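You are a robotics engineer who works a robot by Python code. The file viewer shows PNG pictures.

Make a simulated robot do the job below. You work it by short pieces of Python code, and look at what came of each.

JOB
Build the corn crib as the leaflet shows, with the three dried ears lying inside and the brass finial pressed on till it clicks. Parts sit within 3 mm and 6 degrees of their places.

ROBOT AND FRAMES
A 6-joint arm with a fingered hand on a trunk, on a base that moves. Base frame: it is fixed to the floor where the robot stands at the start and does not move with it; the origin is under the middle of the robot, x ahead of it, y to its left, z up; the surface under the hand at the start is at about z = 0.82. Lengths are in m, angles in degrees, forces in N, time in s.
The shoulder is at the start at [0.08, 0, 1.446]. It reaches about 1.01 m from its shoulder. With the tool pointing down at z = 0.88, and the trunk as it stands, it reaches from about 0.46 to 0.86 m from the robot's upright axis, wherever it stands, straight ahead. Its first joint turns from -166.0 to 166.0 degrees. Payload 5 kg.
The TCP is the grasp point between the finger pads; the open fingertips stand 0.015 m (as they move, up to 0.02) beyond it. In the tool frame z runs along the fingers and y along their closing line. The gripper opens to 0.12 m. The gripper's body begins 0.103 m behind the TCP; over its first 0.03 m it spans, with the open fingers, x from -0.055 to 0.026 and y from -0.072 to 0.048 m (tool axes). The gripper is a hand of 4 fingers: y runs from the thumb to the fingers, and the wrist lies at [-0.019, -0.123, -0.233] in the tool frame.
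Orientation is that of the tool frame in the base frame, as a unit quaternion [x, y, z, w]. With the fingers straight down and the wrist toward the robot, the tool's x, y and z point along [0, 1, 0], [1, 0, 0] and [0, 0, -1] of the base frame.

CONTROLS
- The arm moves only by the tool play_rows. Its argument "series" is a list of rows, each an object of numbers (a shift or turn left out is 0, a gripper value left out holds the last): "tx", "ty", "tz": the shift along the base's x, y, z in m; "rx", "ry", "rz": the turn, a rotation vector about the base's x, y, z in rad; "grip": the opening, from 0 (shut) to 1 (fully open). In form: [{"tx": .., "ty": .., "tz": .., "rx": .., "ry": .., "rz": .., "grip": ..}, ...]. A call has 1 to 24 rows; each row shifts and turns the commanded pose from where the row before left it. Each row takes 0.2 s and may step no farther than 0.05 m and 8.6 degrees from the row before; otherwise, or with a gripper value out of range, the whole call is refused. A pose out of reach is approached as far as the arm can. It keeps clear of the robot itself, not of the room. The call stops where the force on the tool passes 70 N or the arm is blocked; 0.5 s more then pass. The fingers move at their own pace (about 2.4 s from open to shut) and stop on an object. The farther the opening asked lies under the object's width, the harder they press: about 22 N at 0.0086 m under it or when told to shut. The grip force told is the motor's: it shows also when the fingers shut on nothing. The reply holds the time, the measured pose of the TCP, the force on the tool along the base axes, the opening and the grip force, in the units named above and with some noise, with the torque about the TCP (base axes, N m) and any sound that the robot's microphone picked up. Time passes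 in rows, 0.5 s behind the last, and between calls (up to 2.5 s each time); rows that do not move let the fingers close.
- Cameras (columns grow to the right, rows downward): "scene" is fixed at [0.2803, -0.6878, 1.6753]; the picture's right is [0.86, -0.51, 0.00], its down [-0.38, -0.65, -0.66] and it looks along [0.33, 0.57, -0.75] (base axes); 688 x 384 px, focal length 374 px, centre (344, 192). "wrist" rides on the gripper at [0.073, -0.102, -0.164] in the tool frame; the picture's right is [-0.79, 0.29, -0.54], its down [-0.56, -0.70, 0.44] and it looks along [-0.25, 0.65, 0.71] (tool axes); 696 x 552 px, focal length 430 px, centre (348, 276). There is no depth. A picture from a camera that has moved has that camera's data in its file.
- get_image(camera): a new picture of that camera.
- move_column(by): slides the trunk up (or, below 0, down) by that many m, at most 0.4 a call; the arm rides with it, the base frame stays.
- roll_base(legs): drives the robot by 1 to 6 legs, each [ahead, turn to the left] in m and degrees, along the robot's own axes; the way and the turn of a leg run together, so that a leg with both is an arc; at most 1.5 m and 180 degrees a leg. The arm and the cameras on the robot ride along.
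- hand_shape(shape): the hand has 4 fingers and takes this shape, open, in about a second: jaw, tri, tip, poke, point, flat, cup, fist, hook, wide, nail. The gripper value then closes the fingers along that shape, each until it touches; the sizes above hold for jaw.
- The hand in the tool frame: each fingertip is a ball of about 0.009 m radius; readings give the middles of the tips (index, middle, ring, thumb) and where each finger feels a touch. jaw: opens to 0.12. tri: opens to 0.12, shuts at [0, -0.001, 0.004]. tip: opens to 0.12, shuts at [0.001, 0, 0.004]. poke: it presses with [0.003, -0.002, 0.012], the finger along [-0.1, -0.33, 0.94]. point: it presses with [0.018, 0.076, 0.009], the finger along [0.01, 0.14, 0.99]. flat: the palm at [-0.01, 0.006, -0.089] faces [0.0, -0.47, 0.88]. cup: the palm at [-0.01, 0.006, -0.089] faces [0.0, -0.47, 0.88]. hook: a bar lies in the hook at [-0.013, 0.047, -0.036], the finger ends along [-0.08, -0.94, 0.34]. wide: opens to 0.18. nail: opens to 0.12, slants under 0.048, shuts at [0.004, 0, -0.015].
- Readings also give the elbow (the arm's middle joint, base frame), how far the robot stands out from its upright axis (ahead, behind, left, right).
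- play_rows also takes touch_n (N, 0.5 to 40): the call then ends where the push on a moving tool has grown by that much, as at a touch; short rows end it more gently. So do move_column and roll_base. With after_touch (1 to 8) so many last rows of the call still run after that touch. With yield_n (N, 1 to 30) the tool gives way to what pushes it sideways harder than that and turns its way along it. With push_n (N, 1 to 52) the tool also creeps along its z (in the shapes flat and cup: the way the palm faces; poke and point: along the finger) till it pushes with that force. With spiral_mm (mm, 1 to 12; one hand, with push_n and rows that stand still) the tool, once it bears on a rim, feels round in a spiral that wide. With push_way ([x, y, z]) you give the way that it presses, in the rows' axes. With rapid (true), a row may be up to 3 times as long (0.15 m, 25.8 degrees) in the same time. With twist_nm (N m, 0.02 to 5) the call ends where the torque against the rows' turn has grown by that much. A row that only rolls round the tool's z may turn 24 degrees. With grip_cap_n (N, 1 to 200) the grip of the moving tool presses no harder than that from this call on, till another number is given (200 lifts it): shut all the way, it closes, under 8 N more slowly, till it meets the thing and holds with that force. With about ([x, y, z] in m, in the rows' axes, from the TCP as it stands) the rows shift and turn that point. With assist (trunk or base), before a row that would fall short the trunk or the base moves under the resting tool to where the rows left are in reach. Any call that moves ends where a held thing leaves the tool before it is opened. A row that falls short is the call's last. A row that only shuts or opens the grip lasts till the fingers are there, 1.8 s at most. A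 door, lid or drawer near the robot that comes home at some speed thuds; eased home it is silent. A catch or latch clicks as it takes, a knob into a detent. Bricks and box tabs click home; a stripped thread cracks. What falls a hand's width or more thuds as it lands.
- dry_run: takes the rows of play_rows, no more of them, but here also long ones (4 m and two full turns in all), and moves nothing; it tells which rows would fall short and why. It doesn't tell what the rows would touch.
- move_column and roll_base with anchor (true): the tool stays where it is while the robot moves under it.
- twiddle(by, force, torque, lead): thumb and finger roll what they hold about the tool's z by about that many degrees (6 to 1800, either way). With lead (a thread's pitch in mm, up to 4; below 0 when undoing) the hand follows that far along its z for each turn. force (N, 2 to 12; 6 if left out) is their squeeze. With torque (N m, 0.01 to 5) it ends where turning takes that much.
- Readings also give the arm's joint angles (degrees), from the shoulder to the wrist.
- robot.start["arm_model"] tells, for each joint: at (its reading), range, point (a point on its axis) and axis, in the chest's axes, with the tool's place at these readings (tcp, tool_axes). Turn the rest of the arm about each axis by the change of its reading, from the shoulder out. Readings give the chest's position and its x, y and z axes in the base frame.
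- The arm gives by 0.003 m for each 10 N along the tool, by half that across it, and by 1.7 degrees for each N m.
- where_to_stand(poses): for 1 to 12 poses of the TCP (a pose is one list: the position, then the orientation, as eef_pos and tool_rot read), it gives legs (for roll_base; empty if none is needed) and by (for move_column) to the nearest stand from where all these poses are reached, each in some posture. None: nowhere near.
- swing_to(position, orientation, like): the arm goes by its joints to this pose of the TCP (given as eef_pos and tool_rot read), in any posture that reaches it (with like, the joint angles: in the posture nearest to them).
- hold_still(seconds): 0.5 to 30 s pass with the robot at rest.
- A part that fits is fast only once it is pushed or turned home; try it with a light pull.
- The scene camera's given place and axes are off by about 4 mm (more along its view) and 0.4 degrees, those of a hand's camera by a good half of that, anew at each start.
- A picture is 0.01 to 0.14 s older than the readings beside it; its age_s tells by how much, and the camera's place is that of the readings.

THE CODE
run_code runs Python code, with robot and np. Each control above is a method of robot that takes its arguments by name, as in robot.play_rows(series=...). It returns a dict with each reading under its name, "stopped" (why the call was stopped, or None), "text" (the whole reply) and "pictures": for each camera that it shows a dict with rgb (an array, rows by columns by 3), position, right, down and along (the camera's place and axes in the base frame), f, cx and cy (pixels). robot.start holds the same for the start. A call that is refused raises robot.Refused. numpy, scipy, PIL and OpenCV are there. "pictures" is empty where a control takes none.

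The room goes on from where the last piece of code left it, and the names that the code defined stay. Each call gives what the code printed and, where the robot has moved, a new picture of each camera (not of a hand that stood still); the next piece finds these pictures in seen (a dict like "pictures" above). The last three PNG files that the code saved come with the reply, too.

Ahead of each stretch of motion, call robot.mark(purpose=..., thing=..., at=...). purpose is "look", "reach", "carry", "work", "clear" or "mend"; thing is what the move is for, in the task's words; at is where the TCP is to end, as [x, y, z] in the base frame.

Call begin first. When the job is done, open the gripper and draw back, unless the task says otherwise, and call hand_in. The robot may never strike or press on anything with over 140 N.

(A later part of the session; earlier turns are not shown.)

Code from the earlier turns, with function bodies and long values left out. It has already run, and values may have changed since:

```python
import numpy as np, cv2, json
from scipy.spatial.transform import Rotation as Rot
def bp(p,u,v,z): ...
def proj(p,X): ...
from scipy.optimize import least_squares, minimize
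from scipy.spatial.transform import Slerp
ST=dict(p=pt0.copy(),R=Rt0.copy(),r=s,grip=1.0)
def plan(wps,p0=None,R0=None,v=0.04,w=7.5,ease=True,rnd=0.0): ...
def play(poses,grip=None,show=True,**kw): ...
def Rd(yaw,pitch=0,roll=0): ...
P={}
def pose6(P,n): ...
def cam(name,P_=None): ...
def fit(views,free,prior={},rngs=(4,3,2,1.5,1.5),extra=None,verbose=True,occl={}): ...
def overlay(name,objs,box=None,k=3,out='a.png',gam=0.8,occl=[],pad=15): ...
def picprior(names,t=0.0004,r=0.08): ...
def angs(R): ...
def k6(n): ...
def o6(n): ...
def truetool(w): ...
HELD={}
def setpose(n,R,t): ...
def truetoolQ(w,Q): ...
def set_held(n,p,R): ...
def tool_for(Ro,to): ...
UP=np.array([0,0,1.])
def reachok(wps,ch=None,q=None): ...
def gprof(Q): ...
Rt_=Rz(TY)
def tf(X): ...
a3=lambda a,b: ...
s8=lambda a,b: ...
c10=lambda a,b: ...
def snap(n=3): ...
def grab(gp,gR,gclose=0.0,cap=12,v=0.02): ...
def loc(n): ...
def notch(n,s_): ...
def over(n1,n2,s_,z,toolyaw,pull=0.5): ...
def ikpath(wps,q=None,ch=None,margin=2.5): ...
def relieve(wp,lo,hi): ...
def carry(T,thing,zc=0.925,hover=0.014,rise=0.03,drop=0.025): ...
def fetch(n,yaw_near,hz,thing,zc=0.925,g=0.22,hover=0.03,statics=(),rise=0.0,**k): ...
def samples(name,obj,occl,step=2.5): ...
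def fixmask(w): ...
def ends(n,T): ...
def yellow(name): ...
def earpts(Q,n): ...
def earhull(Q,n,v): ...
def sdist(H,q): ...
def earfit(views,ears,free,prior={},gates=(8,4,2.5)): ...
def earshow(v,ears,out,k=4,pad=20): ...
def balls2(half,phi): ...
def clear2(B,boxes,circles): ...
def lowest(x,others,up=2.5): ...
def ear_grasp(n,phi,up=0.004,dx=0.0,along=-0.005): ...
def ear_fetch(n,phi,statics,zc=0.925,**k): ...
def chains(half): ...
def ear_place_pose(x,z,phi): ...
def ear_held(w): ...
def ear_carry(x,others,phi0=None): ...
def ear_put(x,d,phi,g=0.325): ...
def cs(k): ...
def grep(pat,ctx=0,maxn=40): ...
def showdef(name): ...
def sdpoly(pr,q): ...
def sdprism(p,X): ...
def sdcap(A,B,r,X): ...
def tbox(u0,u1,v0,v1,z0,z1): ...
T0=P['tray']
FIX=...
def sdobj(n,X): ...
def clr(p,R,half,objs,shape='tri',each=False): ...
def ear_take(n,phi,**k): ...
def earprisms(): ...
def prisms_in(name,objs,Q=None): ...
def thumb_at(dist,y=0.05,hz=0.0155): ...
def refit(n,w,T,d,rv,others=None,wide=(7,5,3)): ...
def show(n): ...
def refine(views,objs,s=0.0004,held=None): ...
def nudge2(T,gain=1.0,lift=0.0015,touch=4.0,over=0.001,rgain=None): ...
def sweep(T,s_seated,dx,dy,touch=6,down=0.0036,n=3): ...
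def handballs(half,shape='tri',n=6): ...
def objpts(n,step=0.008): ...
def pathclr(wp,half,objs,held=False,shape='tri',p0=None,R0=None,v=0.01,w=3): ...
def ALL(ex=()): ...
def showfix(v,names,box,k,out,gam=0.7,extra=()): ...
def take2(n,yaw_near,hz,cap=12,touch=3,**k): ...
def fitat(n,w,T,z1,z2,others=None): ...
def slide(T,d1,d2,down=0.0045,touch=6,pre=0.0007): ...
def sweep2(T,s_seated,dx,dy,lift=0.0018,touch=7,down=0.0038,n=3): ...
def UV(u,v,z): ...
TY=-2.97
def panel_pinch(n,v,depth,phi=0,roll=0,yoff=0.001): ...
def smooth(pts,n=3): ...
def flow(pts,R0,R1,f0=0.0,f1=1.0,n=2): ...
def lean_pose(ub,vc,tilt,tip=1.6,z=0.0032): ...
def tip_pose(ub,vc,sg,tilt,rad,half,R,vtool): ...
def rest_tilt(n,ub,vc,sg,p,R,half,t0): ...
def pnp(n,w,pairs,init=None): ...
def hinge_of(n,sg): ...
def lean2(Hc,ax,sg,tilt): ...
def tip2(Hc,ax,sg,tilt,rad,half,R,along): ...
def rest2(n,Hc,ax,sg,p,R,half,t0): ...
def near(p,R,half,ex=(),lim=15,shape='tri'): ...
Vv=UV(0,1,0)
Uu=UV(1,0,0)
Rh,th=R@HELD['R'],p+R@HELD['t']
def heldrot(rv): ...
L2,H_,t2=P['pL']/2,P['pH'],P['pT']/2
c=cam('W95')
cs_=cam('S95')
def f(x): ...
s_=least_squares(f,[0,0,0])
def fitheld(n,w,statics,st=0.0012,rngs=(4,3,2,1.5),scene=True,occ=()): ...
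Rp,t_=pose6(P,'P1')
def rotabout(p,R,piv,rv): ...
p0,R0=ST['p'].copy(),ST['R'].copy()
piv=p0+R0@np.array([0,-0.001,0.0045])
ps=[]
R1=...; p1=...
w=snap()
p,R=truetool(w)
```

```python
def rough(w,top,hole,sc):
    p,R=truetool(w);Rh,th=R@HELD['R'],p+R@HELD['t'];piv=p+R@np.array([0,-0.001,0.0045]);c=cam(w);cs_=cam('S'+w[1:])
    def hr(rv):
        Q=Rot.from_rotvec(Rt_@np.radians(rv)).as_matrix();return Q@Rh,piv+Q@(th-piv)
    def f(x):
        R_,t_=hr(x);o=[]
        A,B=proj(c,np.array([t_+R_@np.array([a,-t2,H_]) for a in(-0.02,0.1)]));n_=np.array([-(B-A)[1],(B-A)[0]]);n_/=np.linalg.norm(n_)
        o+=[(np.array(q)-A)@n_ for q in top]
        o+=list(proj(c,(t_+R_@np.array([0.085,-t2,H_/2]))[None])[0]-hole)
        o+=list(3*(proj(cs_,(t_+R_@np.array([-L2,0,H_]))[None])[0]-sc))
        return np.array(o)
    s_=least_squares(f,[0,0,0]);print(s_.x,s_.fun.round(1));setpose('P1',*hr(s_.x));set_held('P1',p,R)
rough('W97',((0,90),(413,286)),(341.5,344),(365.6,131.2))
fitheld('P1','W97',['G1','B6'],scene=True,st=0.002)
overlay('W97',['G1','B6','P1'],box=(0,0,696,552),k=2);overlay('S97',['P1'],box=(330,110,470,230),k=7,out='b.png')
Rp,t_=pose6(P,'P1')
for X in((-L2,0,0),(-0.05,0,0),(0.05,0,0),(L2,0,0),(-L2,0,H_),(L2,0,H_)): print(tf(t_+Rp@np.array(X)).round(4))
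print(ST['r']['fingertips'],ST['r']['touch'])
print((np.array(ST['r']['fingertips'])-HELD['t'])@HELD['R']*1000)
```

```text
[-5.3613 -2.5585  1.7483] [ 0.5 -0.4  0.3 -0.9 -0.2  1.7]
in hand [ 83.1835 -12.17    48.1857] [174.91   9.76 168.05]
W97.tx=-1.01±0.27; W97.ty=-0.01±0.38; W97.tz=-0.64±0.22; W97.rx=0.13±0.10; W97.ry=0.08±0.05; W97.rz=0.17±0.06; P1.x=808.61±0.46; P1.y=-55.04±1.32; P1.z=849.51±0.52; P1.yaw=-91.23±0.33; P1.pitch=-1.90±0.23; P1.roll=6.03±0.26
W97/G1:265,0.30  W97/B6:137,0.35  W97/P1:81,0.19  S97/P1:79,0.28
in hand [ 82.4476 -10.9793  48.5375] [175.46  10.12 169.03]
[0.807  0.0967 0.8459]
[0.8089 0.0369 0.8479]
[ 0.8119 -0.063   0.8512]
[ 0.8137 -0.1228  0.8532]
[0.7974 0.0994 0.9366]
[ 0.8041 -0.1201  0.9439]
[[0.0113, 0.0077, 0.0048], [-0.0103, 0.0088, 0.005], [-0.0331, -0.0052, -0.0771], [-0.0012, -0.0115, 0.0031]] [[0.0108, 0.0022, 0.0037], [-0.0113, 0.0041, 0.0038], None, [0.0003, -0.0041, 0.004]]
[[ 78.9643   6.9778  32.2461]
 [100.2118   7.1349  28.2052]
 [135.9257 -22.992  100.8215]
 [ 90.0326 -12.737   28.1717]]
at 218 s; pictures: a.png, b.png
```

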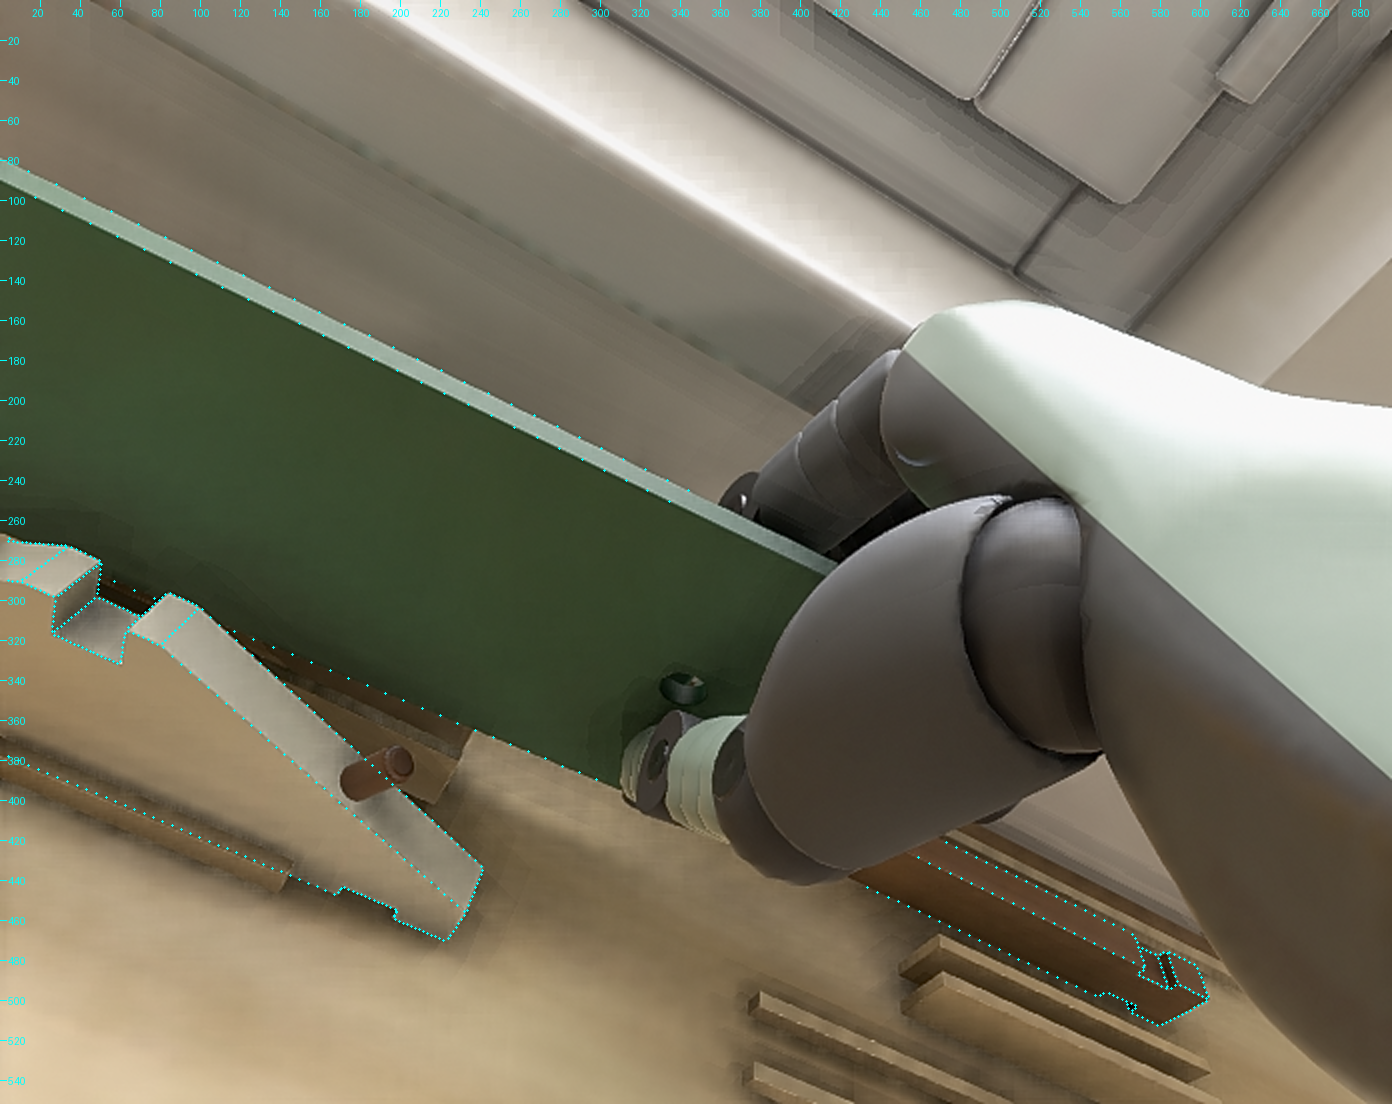

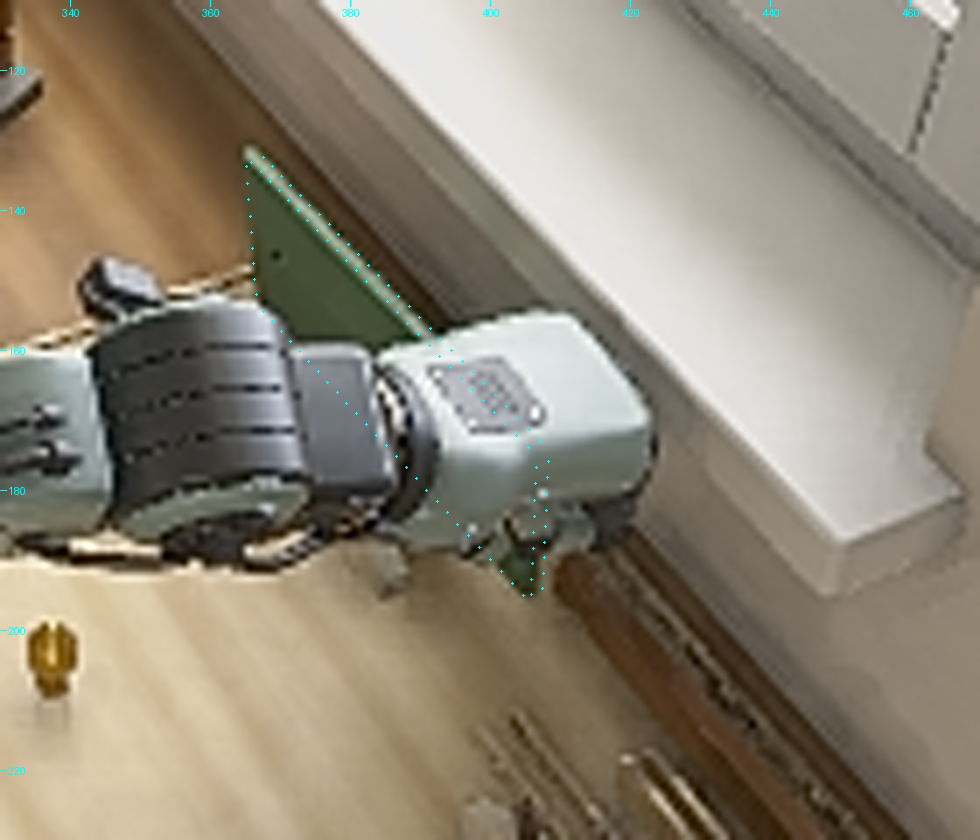

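```python
p0,R0=ST['p'].copy(),ST['R'].copy();piv=p0+R0@np.array([0,-0.001,0.0045]);ps=[]
for f_ in(0.25,0.65,1):
    p1,R1=rotabout(p0,R0,piv,[5*f_,-2*f_,0]);ps.append((p1+UP*0.003*f_-Uu*0.0015*f_,R1))
print(near(p1+UP*0.003-Uu*0.0015,R1,10,['P1']))
r=play(ps)
def lookP(n,statics,scene=True,st=0.002,rngs=(8,5,3,2,1.5),sbox=(330,110,470,230)):
    w=snap();fit({w:statics},k6(w),picprior([w],0.0012,0.2),rngs=(5,3),verbose=False,occl={w:[n]})
    p,R=truetool(w);setpose(n,R@HELD['R'],p+R@HELD['t']);fitheld(n,w,statics,st=st,rngs=rngs,scene=scene)
    overlay(w,statics+[n],box=(0,0,696,552),k=2);overlay('S'+w[1:],[n],box=sbox,k=7,out='b.png')
    Rp,t_=pose6(P,n)
    for X in((-L2,0,0),(L2,0,0),(-L2,0,H_),(L2,0,H_)): print(tf(t_+Rp@np.array(X)).round(4))
    return w
w=lookP('P1',['G1','B6'])
```

```text
{'sill': 7.5}
t=219.0 p=[0.7998, -0.1453, 0.8884] F=[-0.2, 1.0, -0.6] T=[-0.04, 0.0, -0.01] w=0.0001 gf=20.5 q=[23.8, 17.1, 0.0, 78.4, 34.7, -49.1, -26.1] stop=None | touch: [[0.0111, 0.002, 0.0041], [-0.0114, 0.0031, 0.005], -, [-0.0003, -0.004, 0.0054]] ; joints allow a turn about the tool's z of: [150.0, -80.0]
W98 [ 0.8001 -0.1443  0.889 ] [ -6.72 -17.47  14.72]
W98.tx=-0.77±0.30; W98.ty=0.55±0.38; W98.tz=-0.23±0.23; W98.rx=0.18±0.10; W98.ry=0.13±0.06; W98.rz=0.21±0.05; P1.x=807.98±0.40; P1.y=-52.35±1.50; P1.z=861.90±0.43; P1.yaw=-91.55±0.24; P1.pitch=2.95±0.20; P1.roll=8.48±0.20
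W98/G1:259,0.28  W98/B6:108,0.31  W98/P1:87,0.20  S98/P1:86,0.26
in hand [ 82.3333 -11.2017  47.497 ] [175.74  10.4  169.7 ]
[0.8069 0.0992 0.8676]
[ 0.8123 -0.1201  0.8563]
[0.7936 0.0943 0.9577]
[ 0.799  -0.1251  0.9464]
at 219 s; pictures: scene, wrist, a.png, b.png
```

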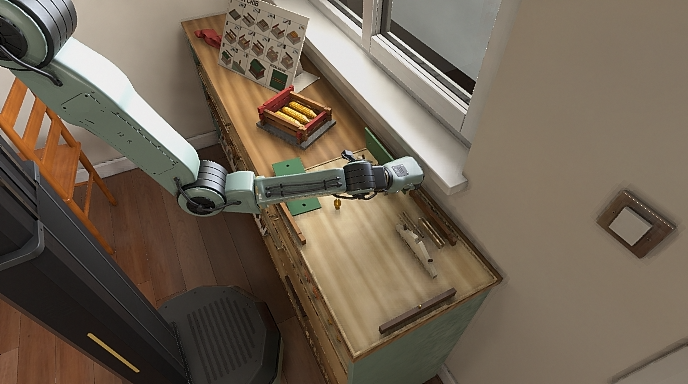

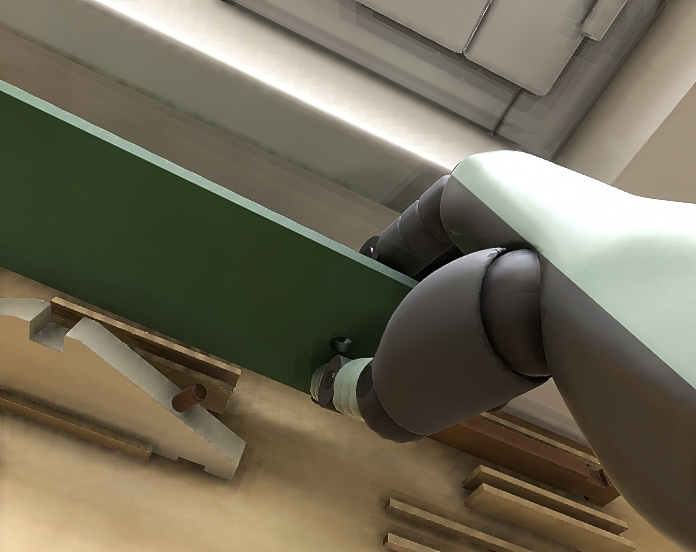

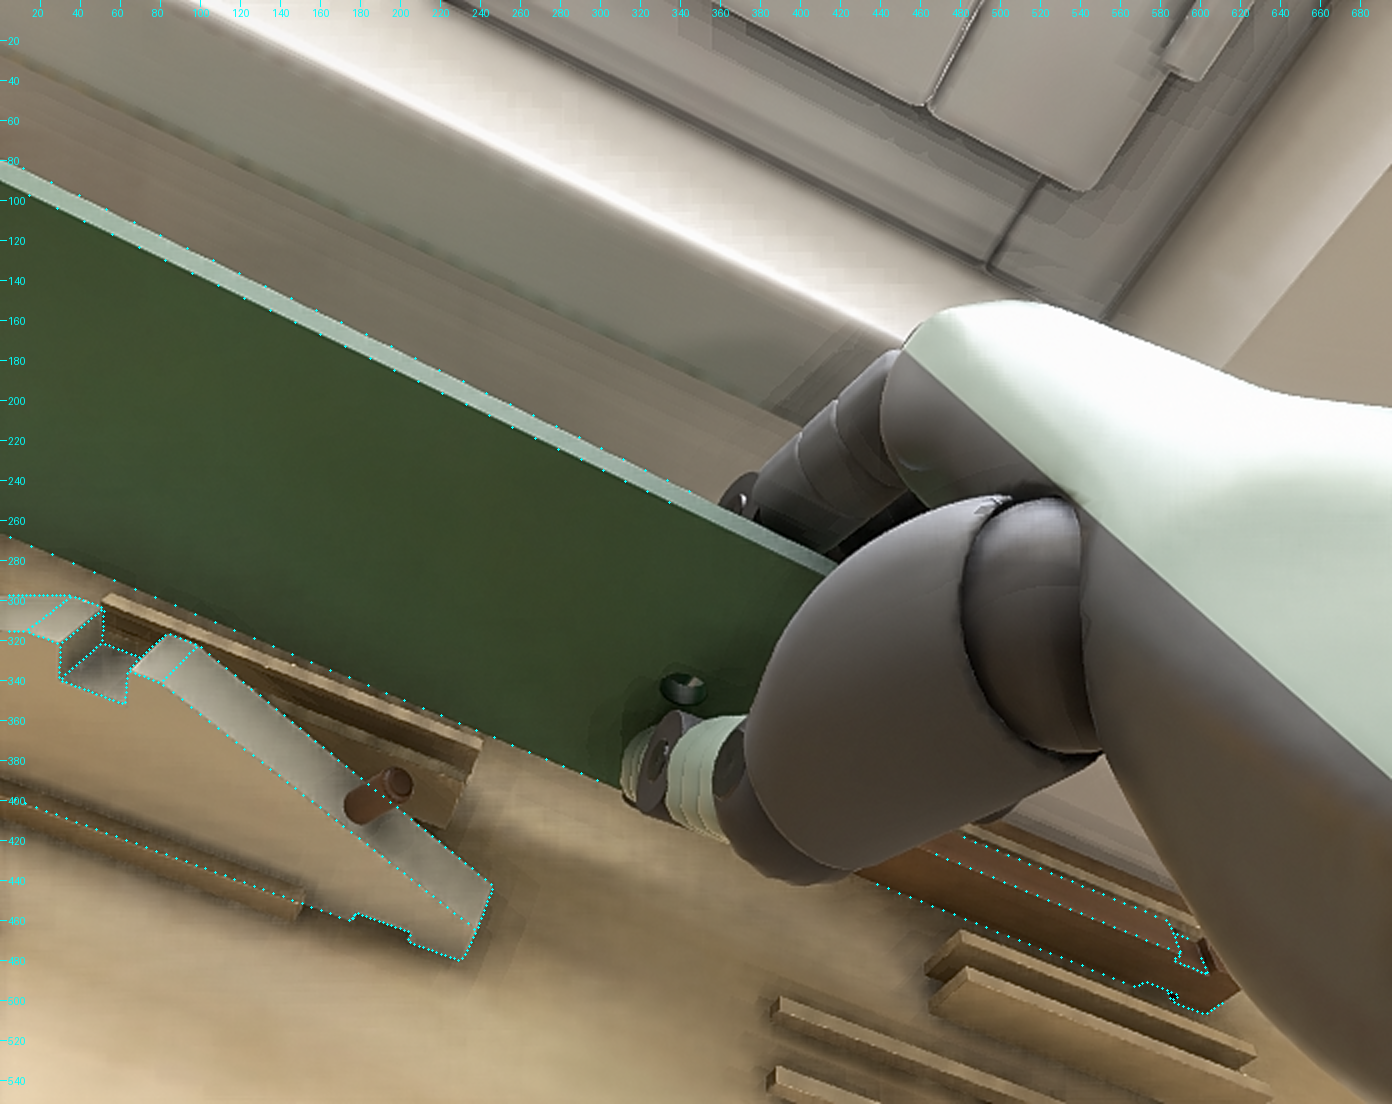

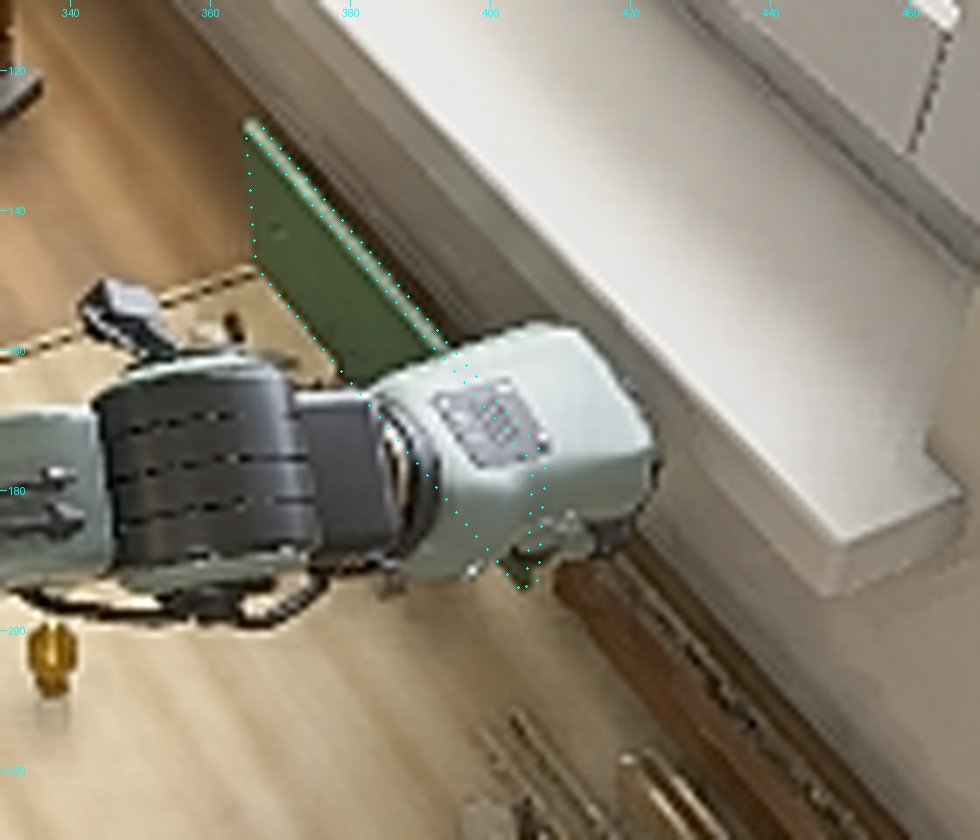

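```python
Rs,ts=pose6(P,'slab');print([tf(ts+Rs@np.array([a*P['sW']/2,b*P['sL']/2,0])).round(3) for a in(-1,1) for b in(-1,1)],P['sW'],P['sL'])
g1=tf(pose6(P,'G1')[1])
FIX['pegs']=[tbox(g1[0]-0.004,g1[0]+0.004,g1[1]+s*0.0539-0.004,g1[1]+s*0.0539+0.004,0.83,T0+0.0455) for s in(-1,1)]
OB=list(dict.fromkeys(ALL()+['erail']))
def standpose(uc,vc,tip=1.75):
    ax=UV(0,-np.cos(np.radians(tip)),-np.sin(np.radians(tip)));zc=T0+L2*np.sin(np.radians(tip))
    return UV(uc,vc,zc),ax
for sg,uh,vc,pit,al in((-1,0.637,0.088,10,-0.008),(-1,0.637,0.088,0,-0.008),(-1,0.637,0.088,-5,-0.008),(1,0.705,0.085,-15,0)):
    Hc,ax=standpose(uh,vc);R=Rd(TY,pit,1.75);print('---',sg,uh,vc,pit)
    for tl,rad in[(30,.078),(50,.08),(63,.0855),(70.5,.0895),(75.5,.094),(77.2,.098),(77.5,.103),(77.3,.106)]:
        p=tip2(Hc,ax,sg,tl,rad,42,R,al)
        print(tl,rad,tf(p).round(4),rest2('P1',Hc,ax,sg,p,R,42,tl-8),near(p,R,42,['P1'],12))
```

```text
[array([0.635, 0.224, 0.838]), array([0.534, 0.421, 0.838]), array([0.798, 0.307, 0.838]), array([0.696, 0.505, 0.838])] 0.1824084605438631 0.22220613825545185
--- -1 0.637 0.088 10
30 0.078 [0.6449 0.0939 0.908 ] (np.float64(30.0), np.float64(7.3)) {}
50 0.08 [0.6652 0.0945 0.8894] (np.float64(49.5), np.float64(9.4)) {}
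63 0.0855 [0.6784 0.0949 0.8757] (np.float64(61.75), np.float64(10.1)) {}
70.5 0.0895 [0.6855 0.0952 0.8663] (np.float64(69.5), np.float64(10.8)) {}
75.5 0.094 [0.6914 0.0954 0.8598] (np.float64(75.75), np.float64(9.9)) {'G1': 5.5, 'floor': 9.1, 'pegs': 6.5}
77.2 0.098 [0.6957 0.0954 0.8579] (np.float64(79.2), np.float64(8.3)) {'G1': 2.1, 'floor': 7.2, 'table': 11.5, 'pegs': 4.1}
77.5 0.103 [0.7006 0.0954 0.8584] (np.float64(88.75), np.float64(12.0)) {'G1': -0.2, 'floor': 7.7, 'pegs': 3.0}
77.3 0.106 [0.7035 0.0954 0.8595] (np.float64(88.8), np.float64(12.9)) {'G1': -0.6, 'floor': 8.8, 'pegs': 3.1}
--- -1 0.637 0.088 0
30 0.078 [0.6433 0.0939 0.901 ] (np.float64(30.25), np.float64(8.4)) {}
50 0.08 [0.6635 0.0945 0.8825] (np.float64(48.25), np.float64(9.0)) {}
63 0.0855 [0.6767 0.0949 0.8688] (np.float64(60.5), np.float64(8.5)) {}
70.5 0.0895 [0.6838 0.0952 0.8594] (np.float64(68.75), np.float64(2.8)) {}
75.5 0.094 [0.6897 0.0954 0.8528] (np.float64(75.25), np.float64(-3.8)) {'G1': 11.7, 'floor': 8.8, 'pegs': 11.6}
77.2 0.098 [0.694  0.0954 0.8509] (np.float64(79.2), np.float64(-5.5)) {'G1': 7.7, 'floor': 7.0, 'table': 11.3, 'pegs': 8.1}
77.5 0.103 [0.699  0.0954 0.8515] (np.float64(88.75), np.float64(-2.3)) {'G1': 4.7, 'floor': 7.5, 'table': 11.9, 'pegs': 5.7}
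77.3 0.106 [0.7018 0.0954 0.8525] (np.float64(88.8), np.float64(-1.4)) {'G1': 3.5, 'floor': 8.5, 'pegs': 4.9}
--- -1 0.637 0.088 -5
30 0.078 [0.6429 0.0939 0.8975] (np.float64(30.0), np.float64(8.9)) {}
50 0.08 [0.6632 0.0945 0.8789] (np.float64(47.25), np.float64(8.0)) {}
63 0.0855 [0.6764 0.0949 0.8652] (np.float64(59.75), np.float64(6.0)) {}
70.5 0.0895 [0.6835 0.0952 0.8558] (np.float64(68.0), np.float64(-4.2)) {'floor': 8.2}
75.5 0.094 [0.6893 0.0954 0.8492] (np.float64(75.0), np.float64(-10.9)) {'floor': 1.7, 'table': 6.0}
77.2 0.098 [0.6936 0.0954 0.8474] (np.float64(79.2), np.float64(-11.2)) {'G1': 10.9, 'floor': -0.2, 'table': 4.1, 'pegs': 10.9}
77.5 0.103 [0.6986 0.0954 0.8479] (np.float64(88.75), np.float64(-9.5)) {'G1': 7.7, 'floor': 0.3, 'table': 4.7, 'pegs': 8.0}
77.3 0.106 [0.7015 0.0954 0.849 ] (np.float64(88.8), np.float64(-8.5)) {'G1': 6.0, 'floor': 1.4, 'table': 5.7, 'pegs': 6.8}
--- 1 0.705 0.085 -15
30 0.078 [0.697  0.0829 0.912 ] (np.float64(29.75), np.float64(26.1)) {}
50 0.08 [0.6767 0.0834 0.8935] (np.float64(48.0), np.float64(23.9)) {}
63 0.0855 [0.6635 0.0839 0.8798] (np.float64(60.25), np.float64(25.4)) {}
70.5 0.0895 [0.6564 0.0841 0.8704] (np.float64(68.25), np.float64(22.5)) {}
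75.5 0.094 [0.6505 0.0843 0.8638] (np.float64(74.75), np.float64(17.0)) {'floor': 9.2}
77.2 0.098 [0.6462 0.0844 0.8619] (np.float64(79.2), np.float64(16.0)) {'P2': 7.7, 'floor': 7.3, 'table': 11.6}
77.5 0.103 [0.6413 0.0844 0.8625] (np.float64(88.75), np.float64(20.1)) {'P2': 3.7, 'floor': 7.9}
77.3 0.106 [0.6384 0.0844 0.8635] (np.float64(88.8), np.float64(21.1)) {'P2': 2.4, 'floor': 8.9}
at 219 s; pictures: none, as the robot has not moved
```

```python
Hc1,ax1=standpose(0.6378,0.088,1.75)
TS=lean2(Hc1,ax1,-1,1e-6);print(tf(TS[1]))
tp,tR=tool_for(*TS);print(tf(tp),angs(tR),near(tp,tR,10,['P1'],25))
p0,R0=ST['p'].copy(),ST['R'].copy();hov=tp+UP*0.012
wp=flow([p0,p0-Uu*0.014+UP*0.012,p0-Uu*0.022+UP*0.046,UV(0.70,-0.04,0.932),hov+UP*0.035-Vv*0.005,hov],R0,tR,0.3,0.85)
o=pathclr(wp,10,[n for n in OB if n!='P1'],held=True);reachok(wp+[(tp,tR)]);print(len(plan(wp,v=0.022)))
```

```text
[0.6349 0.088  0.8317]
[ 0.6342 -0.0031  0.8611] [-7.51 -9.37 12.9 ] {'floor': 14.9, 'table': 19.3, 'finial': 7.7, 'erail': 13.3}
hand {'sill': (10.4, 0.0), 'finial': (16.6, 0.96), 'erail': (24.1, 1.0)}
held {'G1': (9.5, 0.08), 'floor': (12.0, 1.0), 'table': (16.3, 1.0), 'rim': (12.1, 1.0), 'hold1': (17.0, 0.0), 'finial': (11.8, 0.84), 'pegs': (14.0, 0.04), 'erail': (8.2, 1.0)}
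ik err 0.0 qmin [ 15.  -7.  81.  18. -64. -25.] qmax [ 24.  16. 113.  34. -50.  -7.] end [ 15.  -7. 108.  19. -56.  -8.]
13
at 219 s; pictures: none, as the robot has not moved
```

```python
Hc1,ax1=standpose(0.6378,0.091,1.75);TS=lean2(Hc1,ax1,-1,1e-6);tp,tR=tool_for(*TS);hov=tp+UP*0.012
wp=flow([p0,p0-Uu*0.014+UP*0.012,p0-Uu*0.022+UP*0.046,UV(0.70,-0.03,0.932),hov+UP*0.035,hov],R0,tR,0.3,0.85)
o=pathclr(wp,10,[n for n in OB if n!='P1'],held=True)
r=play(plan(wp,v=0.02))
w=lookP('P1',['G1','P2'],sbox=(270,110,410,230))
print(near(ST['p'],ST['R'],10,['P1'],25))
```

```text
hand {'sill': (10.4, 0.0), 'finial': (17.3, 1.0), 'erail': (23.2, 1.0)}
held {'slab': (24.8, 1.0), 'G1': (9.6, 0.08), 'floor': (12.0, 1.0), 'table': (16.3, 1.0), 'rim': (12.0, 1.0), 'hold1': (17.1, 0.0), 'finial': (18.4, 0.84), 'pegs': (14.0, 0.04), 'erail': (8.1, 1.0)}
t=222.3 p=[0.6328, -0.0349, 0.8716] F=[-0.5, 0.3, -0.3] T=[-0.05, 0.03, 0.01] w=0.0001 gf=19.8 q=[15.2, -7.2, 0.0, 109.5, 19.0, -58.2, -8.0] stop=None | touch: [[0.0111, 0.0022, 0.0039], [-0.0114, 0.0021, 0.0042], -, [-0.0005, -0.0044, 0.0043]] ; joints allow a turn about the tool's z of: [110.0, -120.0]
W99 [ 0.6329 -0.0339  0.8718] [-7.34 -9.16 13.02]
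W99.tx=-0.54±0.44; W99.ty=0.30±0.60; W99.tz=0.92±0.26; W99.rx=0.07±0.11; W99.ry=-0.02±0.09; W99.rz=0.01±0.07; P1.x=641.67±0.44; P1.y=56.92±1.62; P1.z=840.45±0.64; P1.yaw=-94.45±0.22; P1.pitch=1.30±0.23; P1.roll=0.21±0.22
W99/G1:134,0.17  W99/P2:45,0.23  W99/P1:89,0.22  S99/P1:69,0.36
in hand [81.7842 -8.2964 49.261 ] [177.32  11.3  170.4 ]
[0.6407 0.1999 0.8429]
[ 0.635  -0.0197  0.838 ]
[0.6403 0.1978 0.9342]
[ 0.6346 -0.0217  0.9292]
{'floor': 24.8, 'finial': 15.7, 'erail': 21.3}
at 222 s; pictures: scene, wrist, a.png, b.png
```

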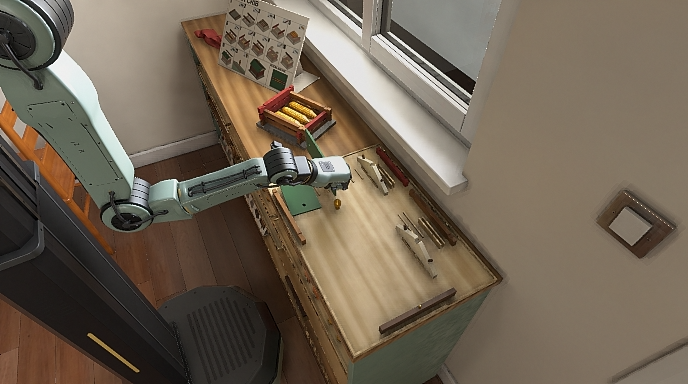

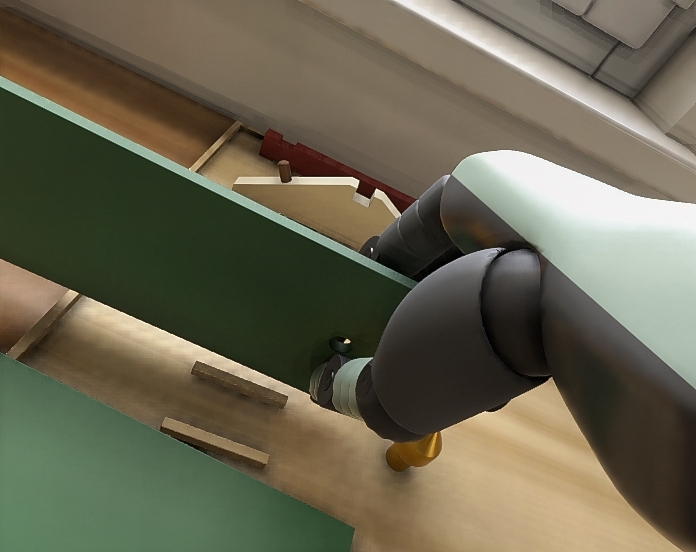

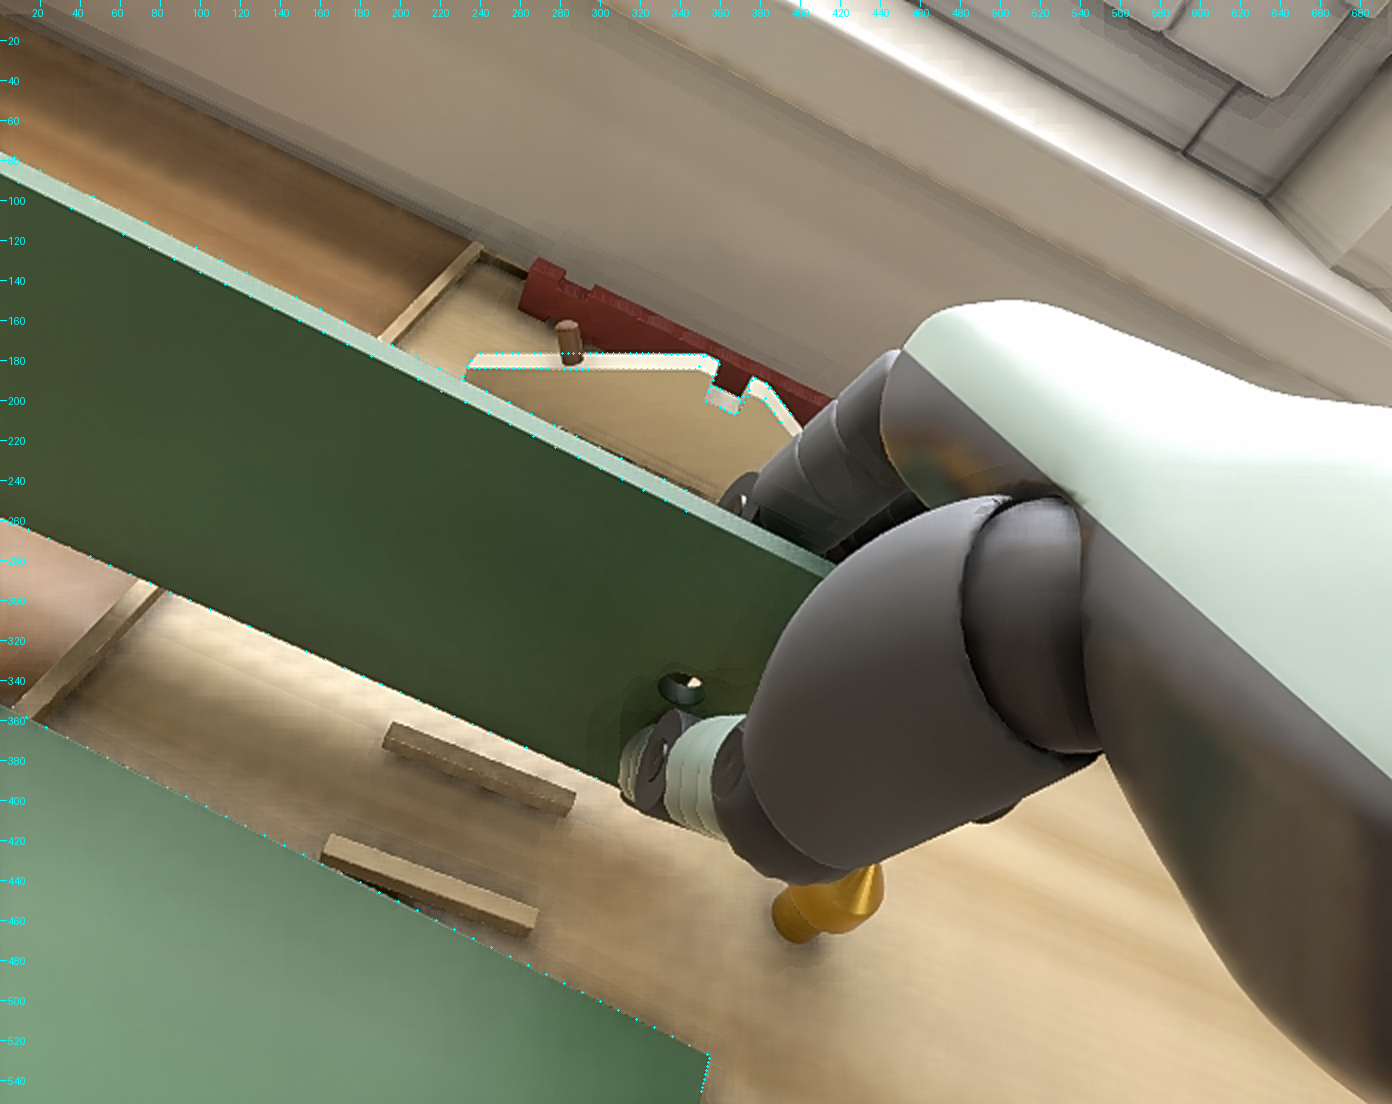

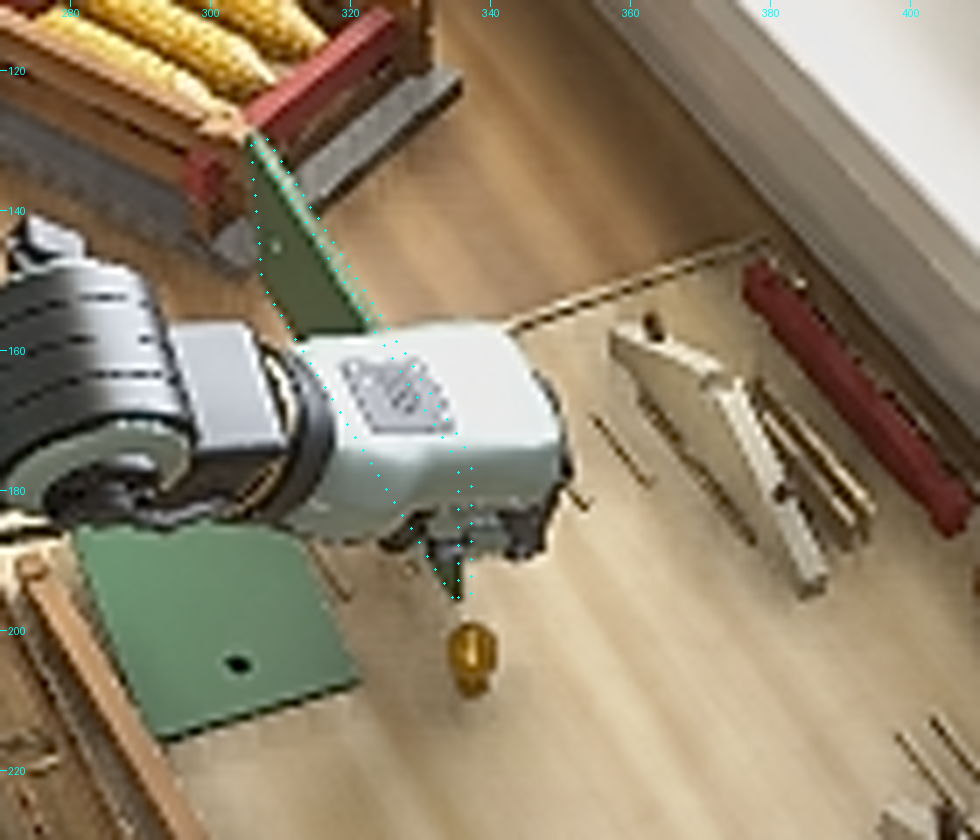

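```python
c=cam('W99')
for uv in((196,360),(287,396),(193,367),(286,403),(165,417),(269,454)): print(tf(bp(c,*uv,T0+0.005)).round(4),end=' ')
print(tf(bp(c,400,459,T0)).round(4))
Hc1,ax1=standpose(0.6385,0.091,1.65);TS=lean2(Hc1,ax1,-1,1e-6);tp,tR=tool_for(*TS);print(tf(tp),angs(tR),tf(ST['p']))
Rp1,tp1=TS
def cagepose(s,al,R,tilt=0):
    Rp_,t__=lean2(Hc1,ax1,-1,max(tilt,1e-6));return t__+Rp_[:,0]*al+Rp_[:,2]*s-R@np.array([0,-0.001,0.0045])
RA=Rd(TY,2,1.7);RB=Rd(TY,7,1.7)
def mix(R0,R1,f): return Slerp([0,1],Rot.from_matrix([R0,R1]))(f).as_matrix()
loc=(tp+tR@np.array([0,-0.001,0.0045])-tp1)@Rp1;print('pinch in panel',loc)
C=[]
for s,al,f_ in((0.040,0.091,0.1),(0.055,0.090,0.25),(0.069,0.087,0.45),(0.075,0.075,0.65),(0.076,0.050,0.85),(0.076,0.020,1),(0.075,-0.005,1),(0.074,-0.018,1)):
    R=mix(tR,RA,f_);C.append((cagepose(s,al,R),R))
sv={k:P[k] for k in o6('P1')};setpose('P1',*TS)
for p,R in C: print(tf(p).round(4),near(p,R,16.5,[],14))
P.update(sv)
al=-0.018
print('tilt phase')
for tl,rad,half,R in[(4,.074,16.5,RA),(9,.074,16.5,RA),(13,.074,22,RA),(19,.075,29,RB),(25,.076,36,RB),(31,.077,42,RB),(40,.078,46,RB),(50,.08,46,RB),(63,.0855,46,RB),(70.5,.0895,46,RB),(75.5,.094,46,RB),(77.2,.098,46,RB),(77.5,.103,46,RB)]:
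    p=tip2(Hc1,ax1,-1,tl,rad,half,R,al);print(tl,half,tf(p).round(4),rest2('P1',Hc1,ax1,-1,p,R,half,max(1,tl-8)),near(p,R,half,['P1'],12))
```

```text
[0.6304 0.0634 0.8333] [0.6302 0.0141 0.8333] [0.6262 0.0631 0.8333] [0.6263 0.0135 0.8333] [0.5981 0.0633 0.8333] [0.5986 0.0138 0.8333] [ 0.6229 -0.055   0.8283]
[ 0.6346 -0.      0.8614] [-5.89 -8.99 13.4 ] [ 0.6344 -0.0007  0.8709]
pinch in panel [ 0.0892 -0.0012  0.028 ]
[ 0.6359 -0.0021  0.8734] {'P1': 3.4}
[ 0.6361 -0.0014  0.8884] {'P1': 3.5}
[0.6363 0.0014 0.9025] {'P1': 3.7}
[0.6364 0.0134 0.9088] {'P1': 3.8}
[0.6366 0.0386 0.9105] {'P1': 3.9}
[0.6368 0.0687 0.9113] {'P1': 3.8}
[0.6368 0.0937 0.9111] {'P1': 3.8}
[0.6368 0.1067 0.9104] {'P1': 3.8}
tilt phase
4 16.5 [0.638  0.1067 0.912 ] (np.float64(4.0), np.float64(7.8)) {}
9 16.5 [0.6444 0.1067 0.9105] (np.float64(9.0), np.float64(7.5)) {}
13 22 [0.6438 0.1068 0.909 ] (np.float64(13.0), np.float64(5.3)) {}
19 29 [0.645  0.1069 0.9094] (np.float64(19.0), np.float64(4.0)) {}
25 36 [0.6453 0.1069 0.9073] (np.float64(25.0), np.float64(3.4)) {}
31 42 [0.6464 0.107  0.9043] (np.float64(31.0), np.float64(7.0)) {}
40 46 [0.652  0.1073 0.8974] (np.float64(40.0), np.float64(11.7)) {}
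50 46 [0.6621 0.1075 0.8879] (np.float64(48.5), np.float64(11.3)) {}
63 46 [0.6753 0.1079 0.8742] (np.float64(61.0), np.float64(11.4)) {}
70.5 46 [0.6824 0.1082 0.8648] (np.float64(69.0), np.float64(11.8)) {}
75.5 46 [0.6883 0.1084 0.8582] (np.float64(75.5), np.float64(8.9)) {'floor': 9.1, 'rim': 7.8}
77.2 46 [0.6926 0.1084 0.8564] (np.float64(79.2), np.float64(6.8)) {'floor': 7.3, 'table': 11.6, 'rim': 6.2}
77.5 46 [0.6975 0.1084 0.8569] (np.float64(88.75), np.float64(8.9)) {'floor': 7.8, 'rim': 6.6}
at 222 s; pictures: none, as the robot has not moved
```

```python
r=play(plan([(tp+UP*0.003,tR),(tp-UP*0.0012,tR)],v=0.004,ease=False),touch_n=2.0)
w=lookP('P1',['G1','P2'],sbox=(270,110,410,230));print(tf(ST['p']),tf(tp))
```

```text
t=223.2 p=[0.6342, -0.0338, 0.8617] F=[-0.1, 0.7, -0.8] T=[-0.06, 0.01, -0.01] w=0.0001 gf=20.4 q=[16.0, -7.0, 0.0, 107.6, 21.4, -57.2, -11.2] stop=None | touch: [[0.0117, 0.0022, 0.0038], [-0.0111, 0.0015, 0.0037], -, [0.0, -0.0039, 0.0035]] ; joints allow a turn about the tool's z of: [110.0, -120.0]
W100 [ 0.6338 -0.0336  0.8621] [-5.86 -9.29 13.37]
W100.tx=-0.24±0.40; W100.ty=0.41±0.55; W100.tz=0.79±0.27; W100.rx=0.11±0.11; W100.ry=0.04±0.09; W100.rz=-0.04±0.06; P1.x=640.08±0.44; P1.y=57.15±1.61; P1.z=831.66±0.64; P1.yaw=-92.92±0.23; P1.pitch=1.56±0.24; P1.roll=0.52±0.23
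W100/G1:167,0.20  W100/P2:46,0.18  W100/P1:89,0.24  S100/P1:72,0.42
in hand [81.8644 -8.3798 49.0308] [177.35  11.31 170.51]
[0.6362 0.2    0.8346]
[ 0.6364 -0.0196  0.8287]
[0.6353 0.1976 0.9259]
[ 0.6355 -0.022   0.9199]
[ 0.6353 -0.0008  0.8615] [ 0.6346 -0.      0.8614]
at 223 s; pictures: scene, wrist, a.png, b.png
```

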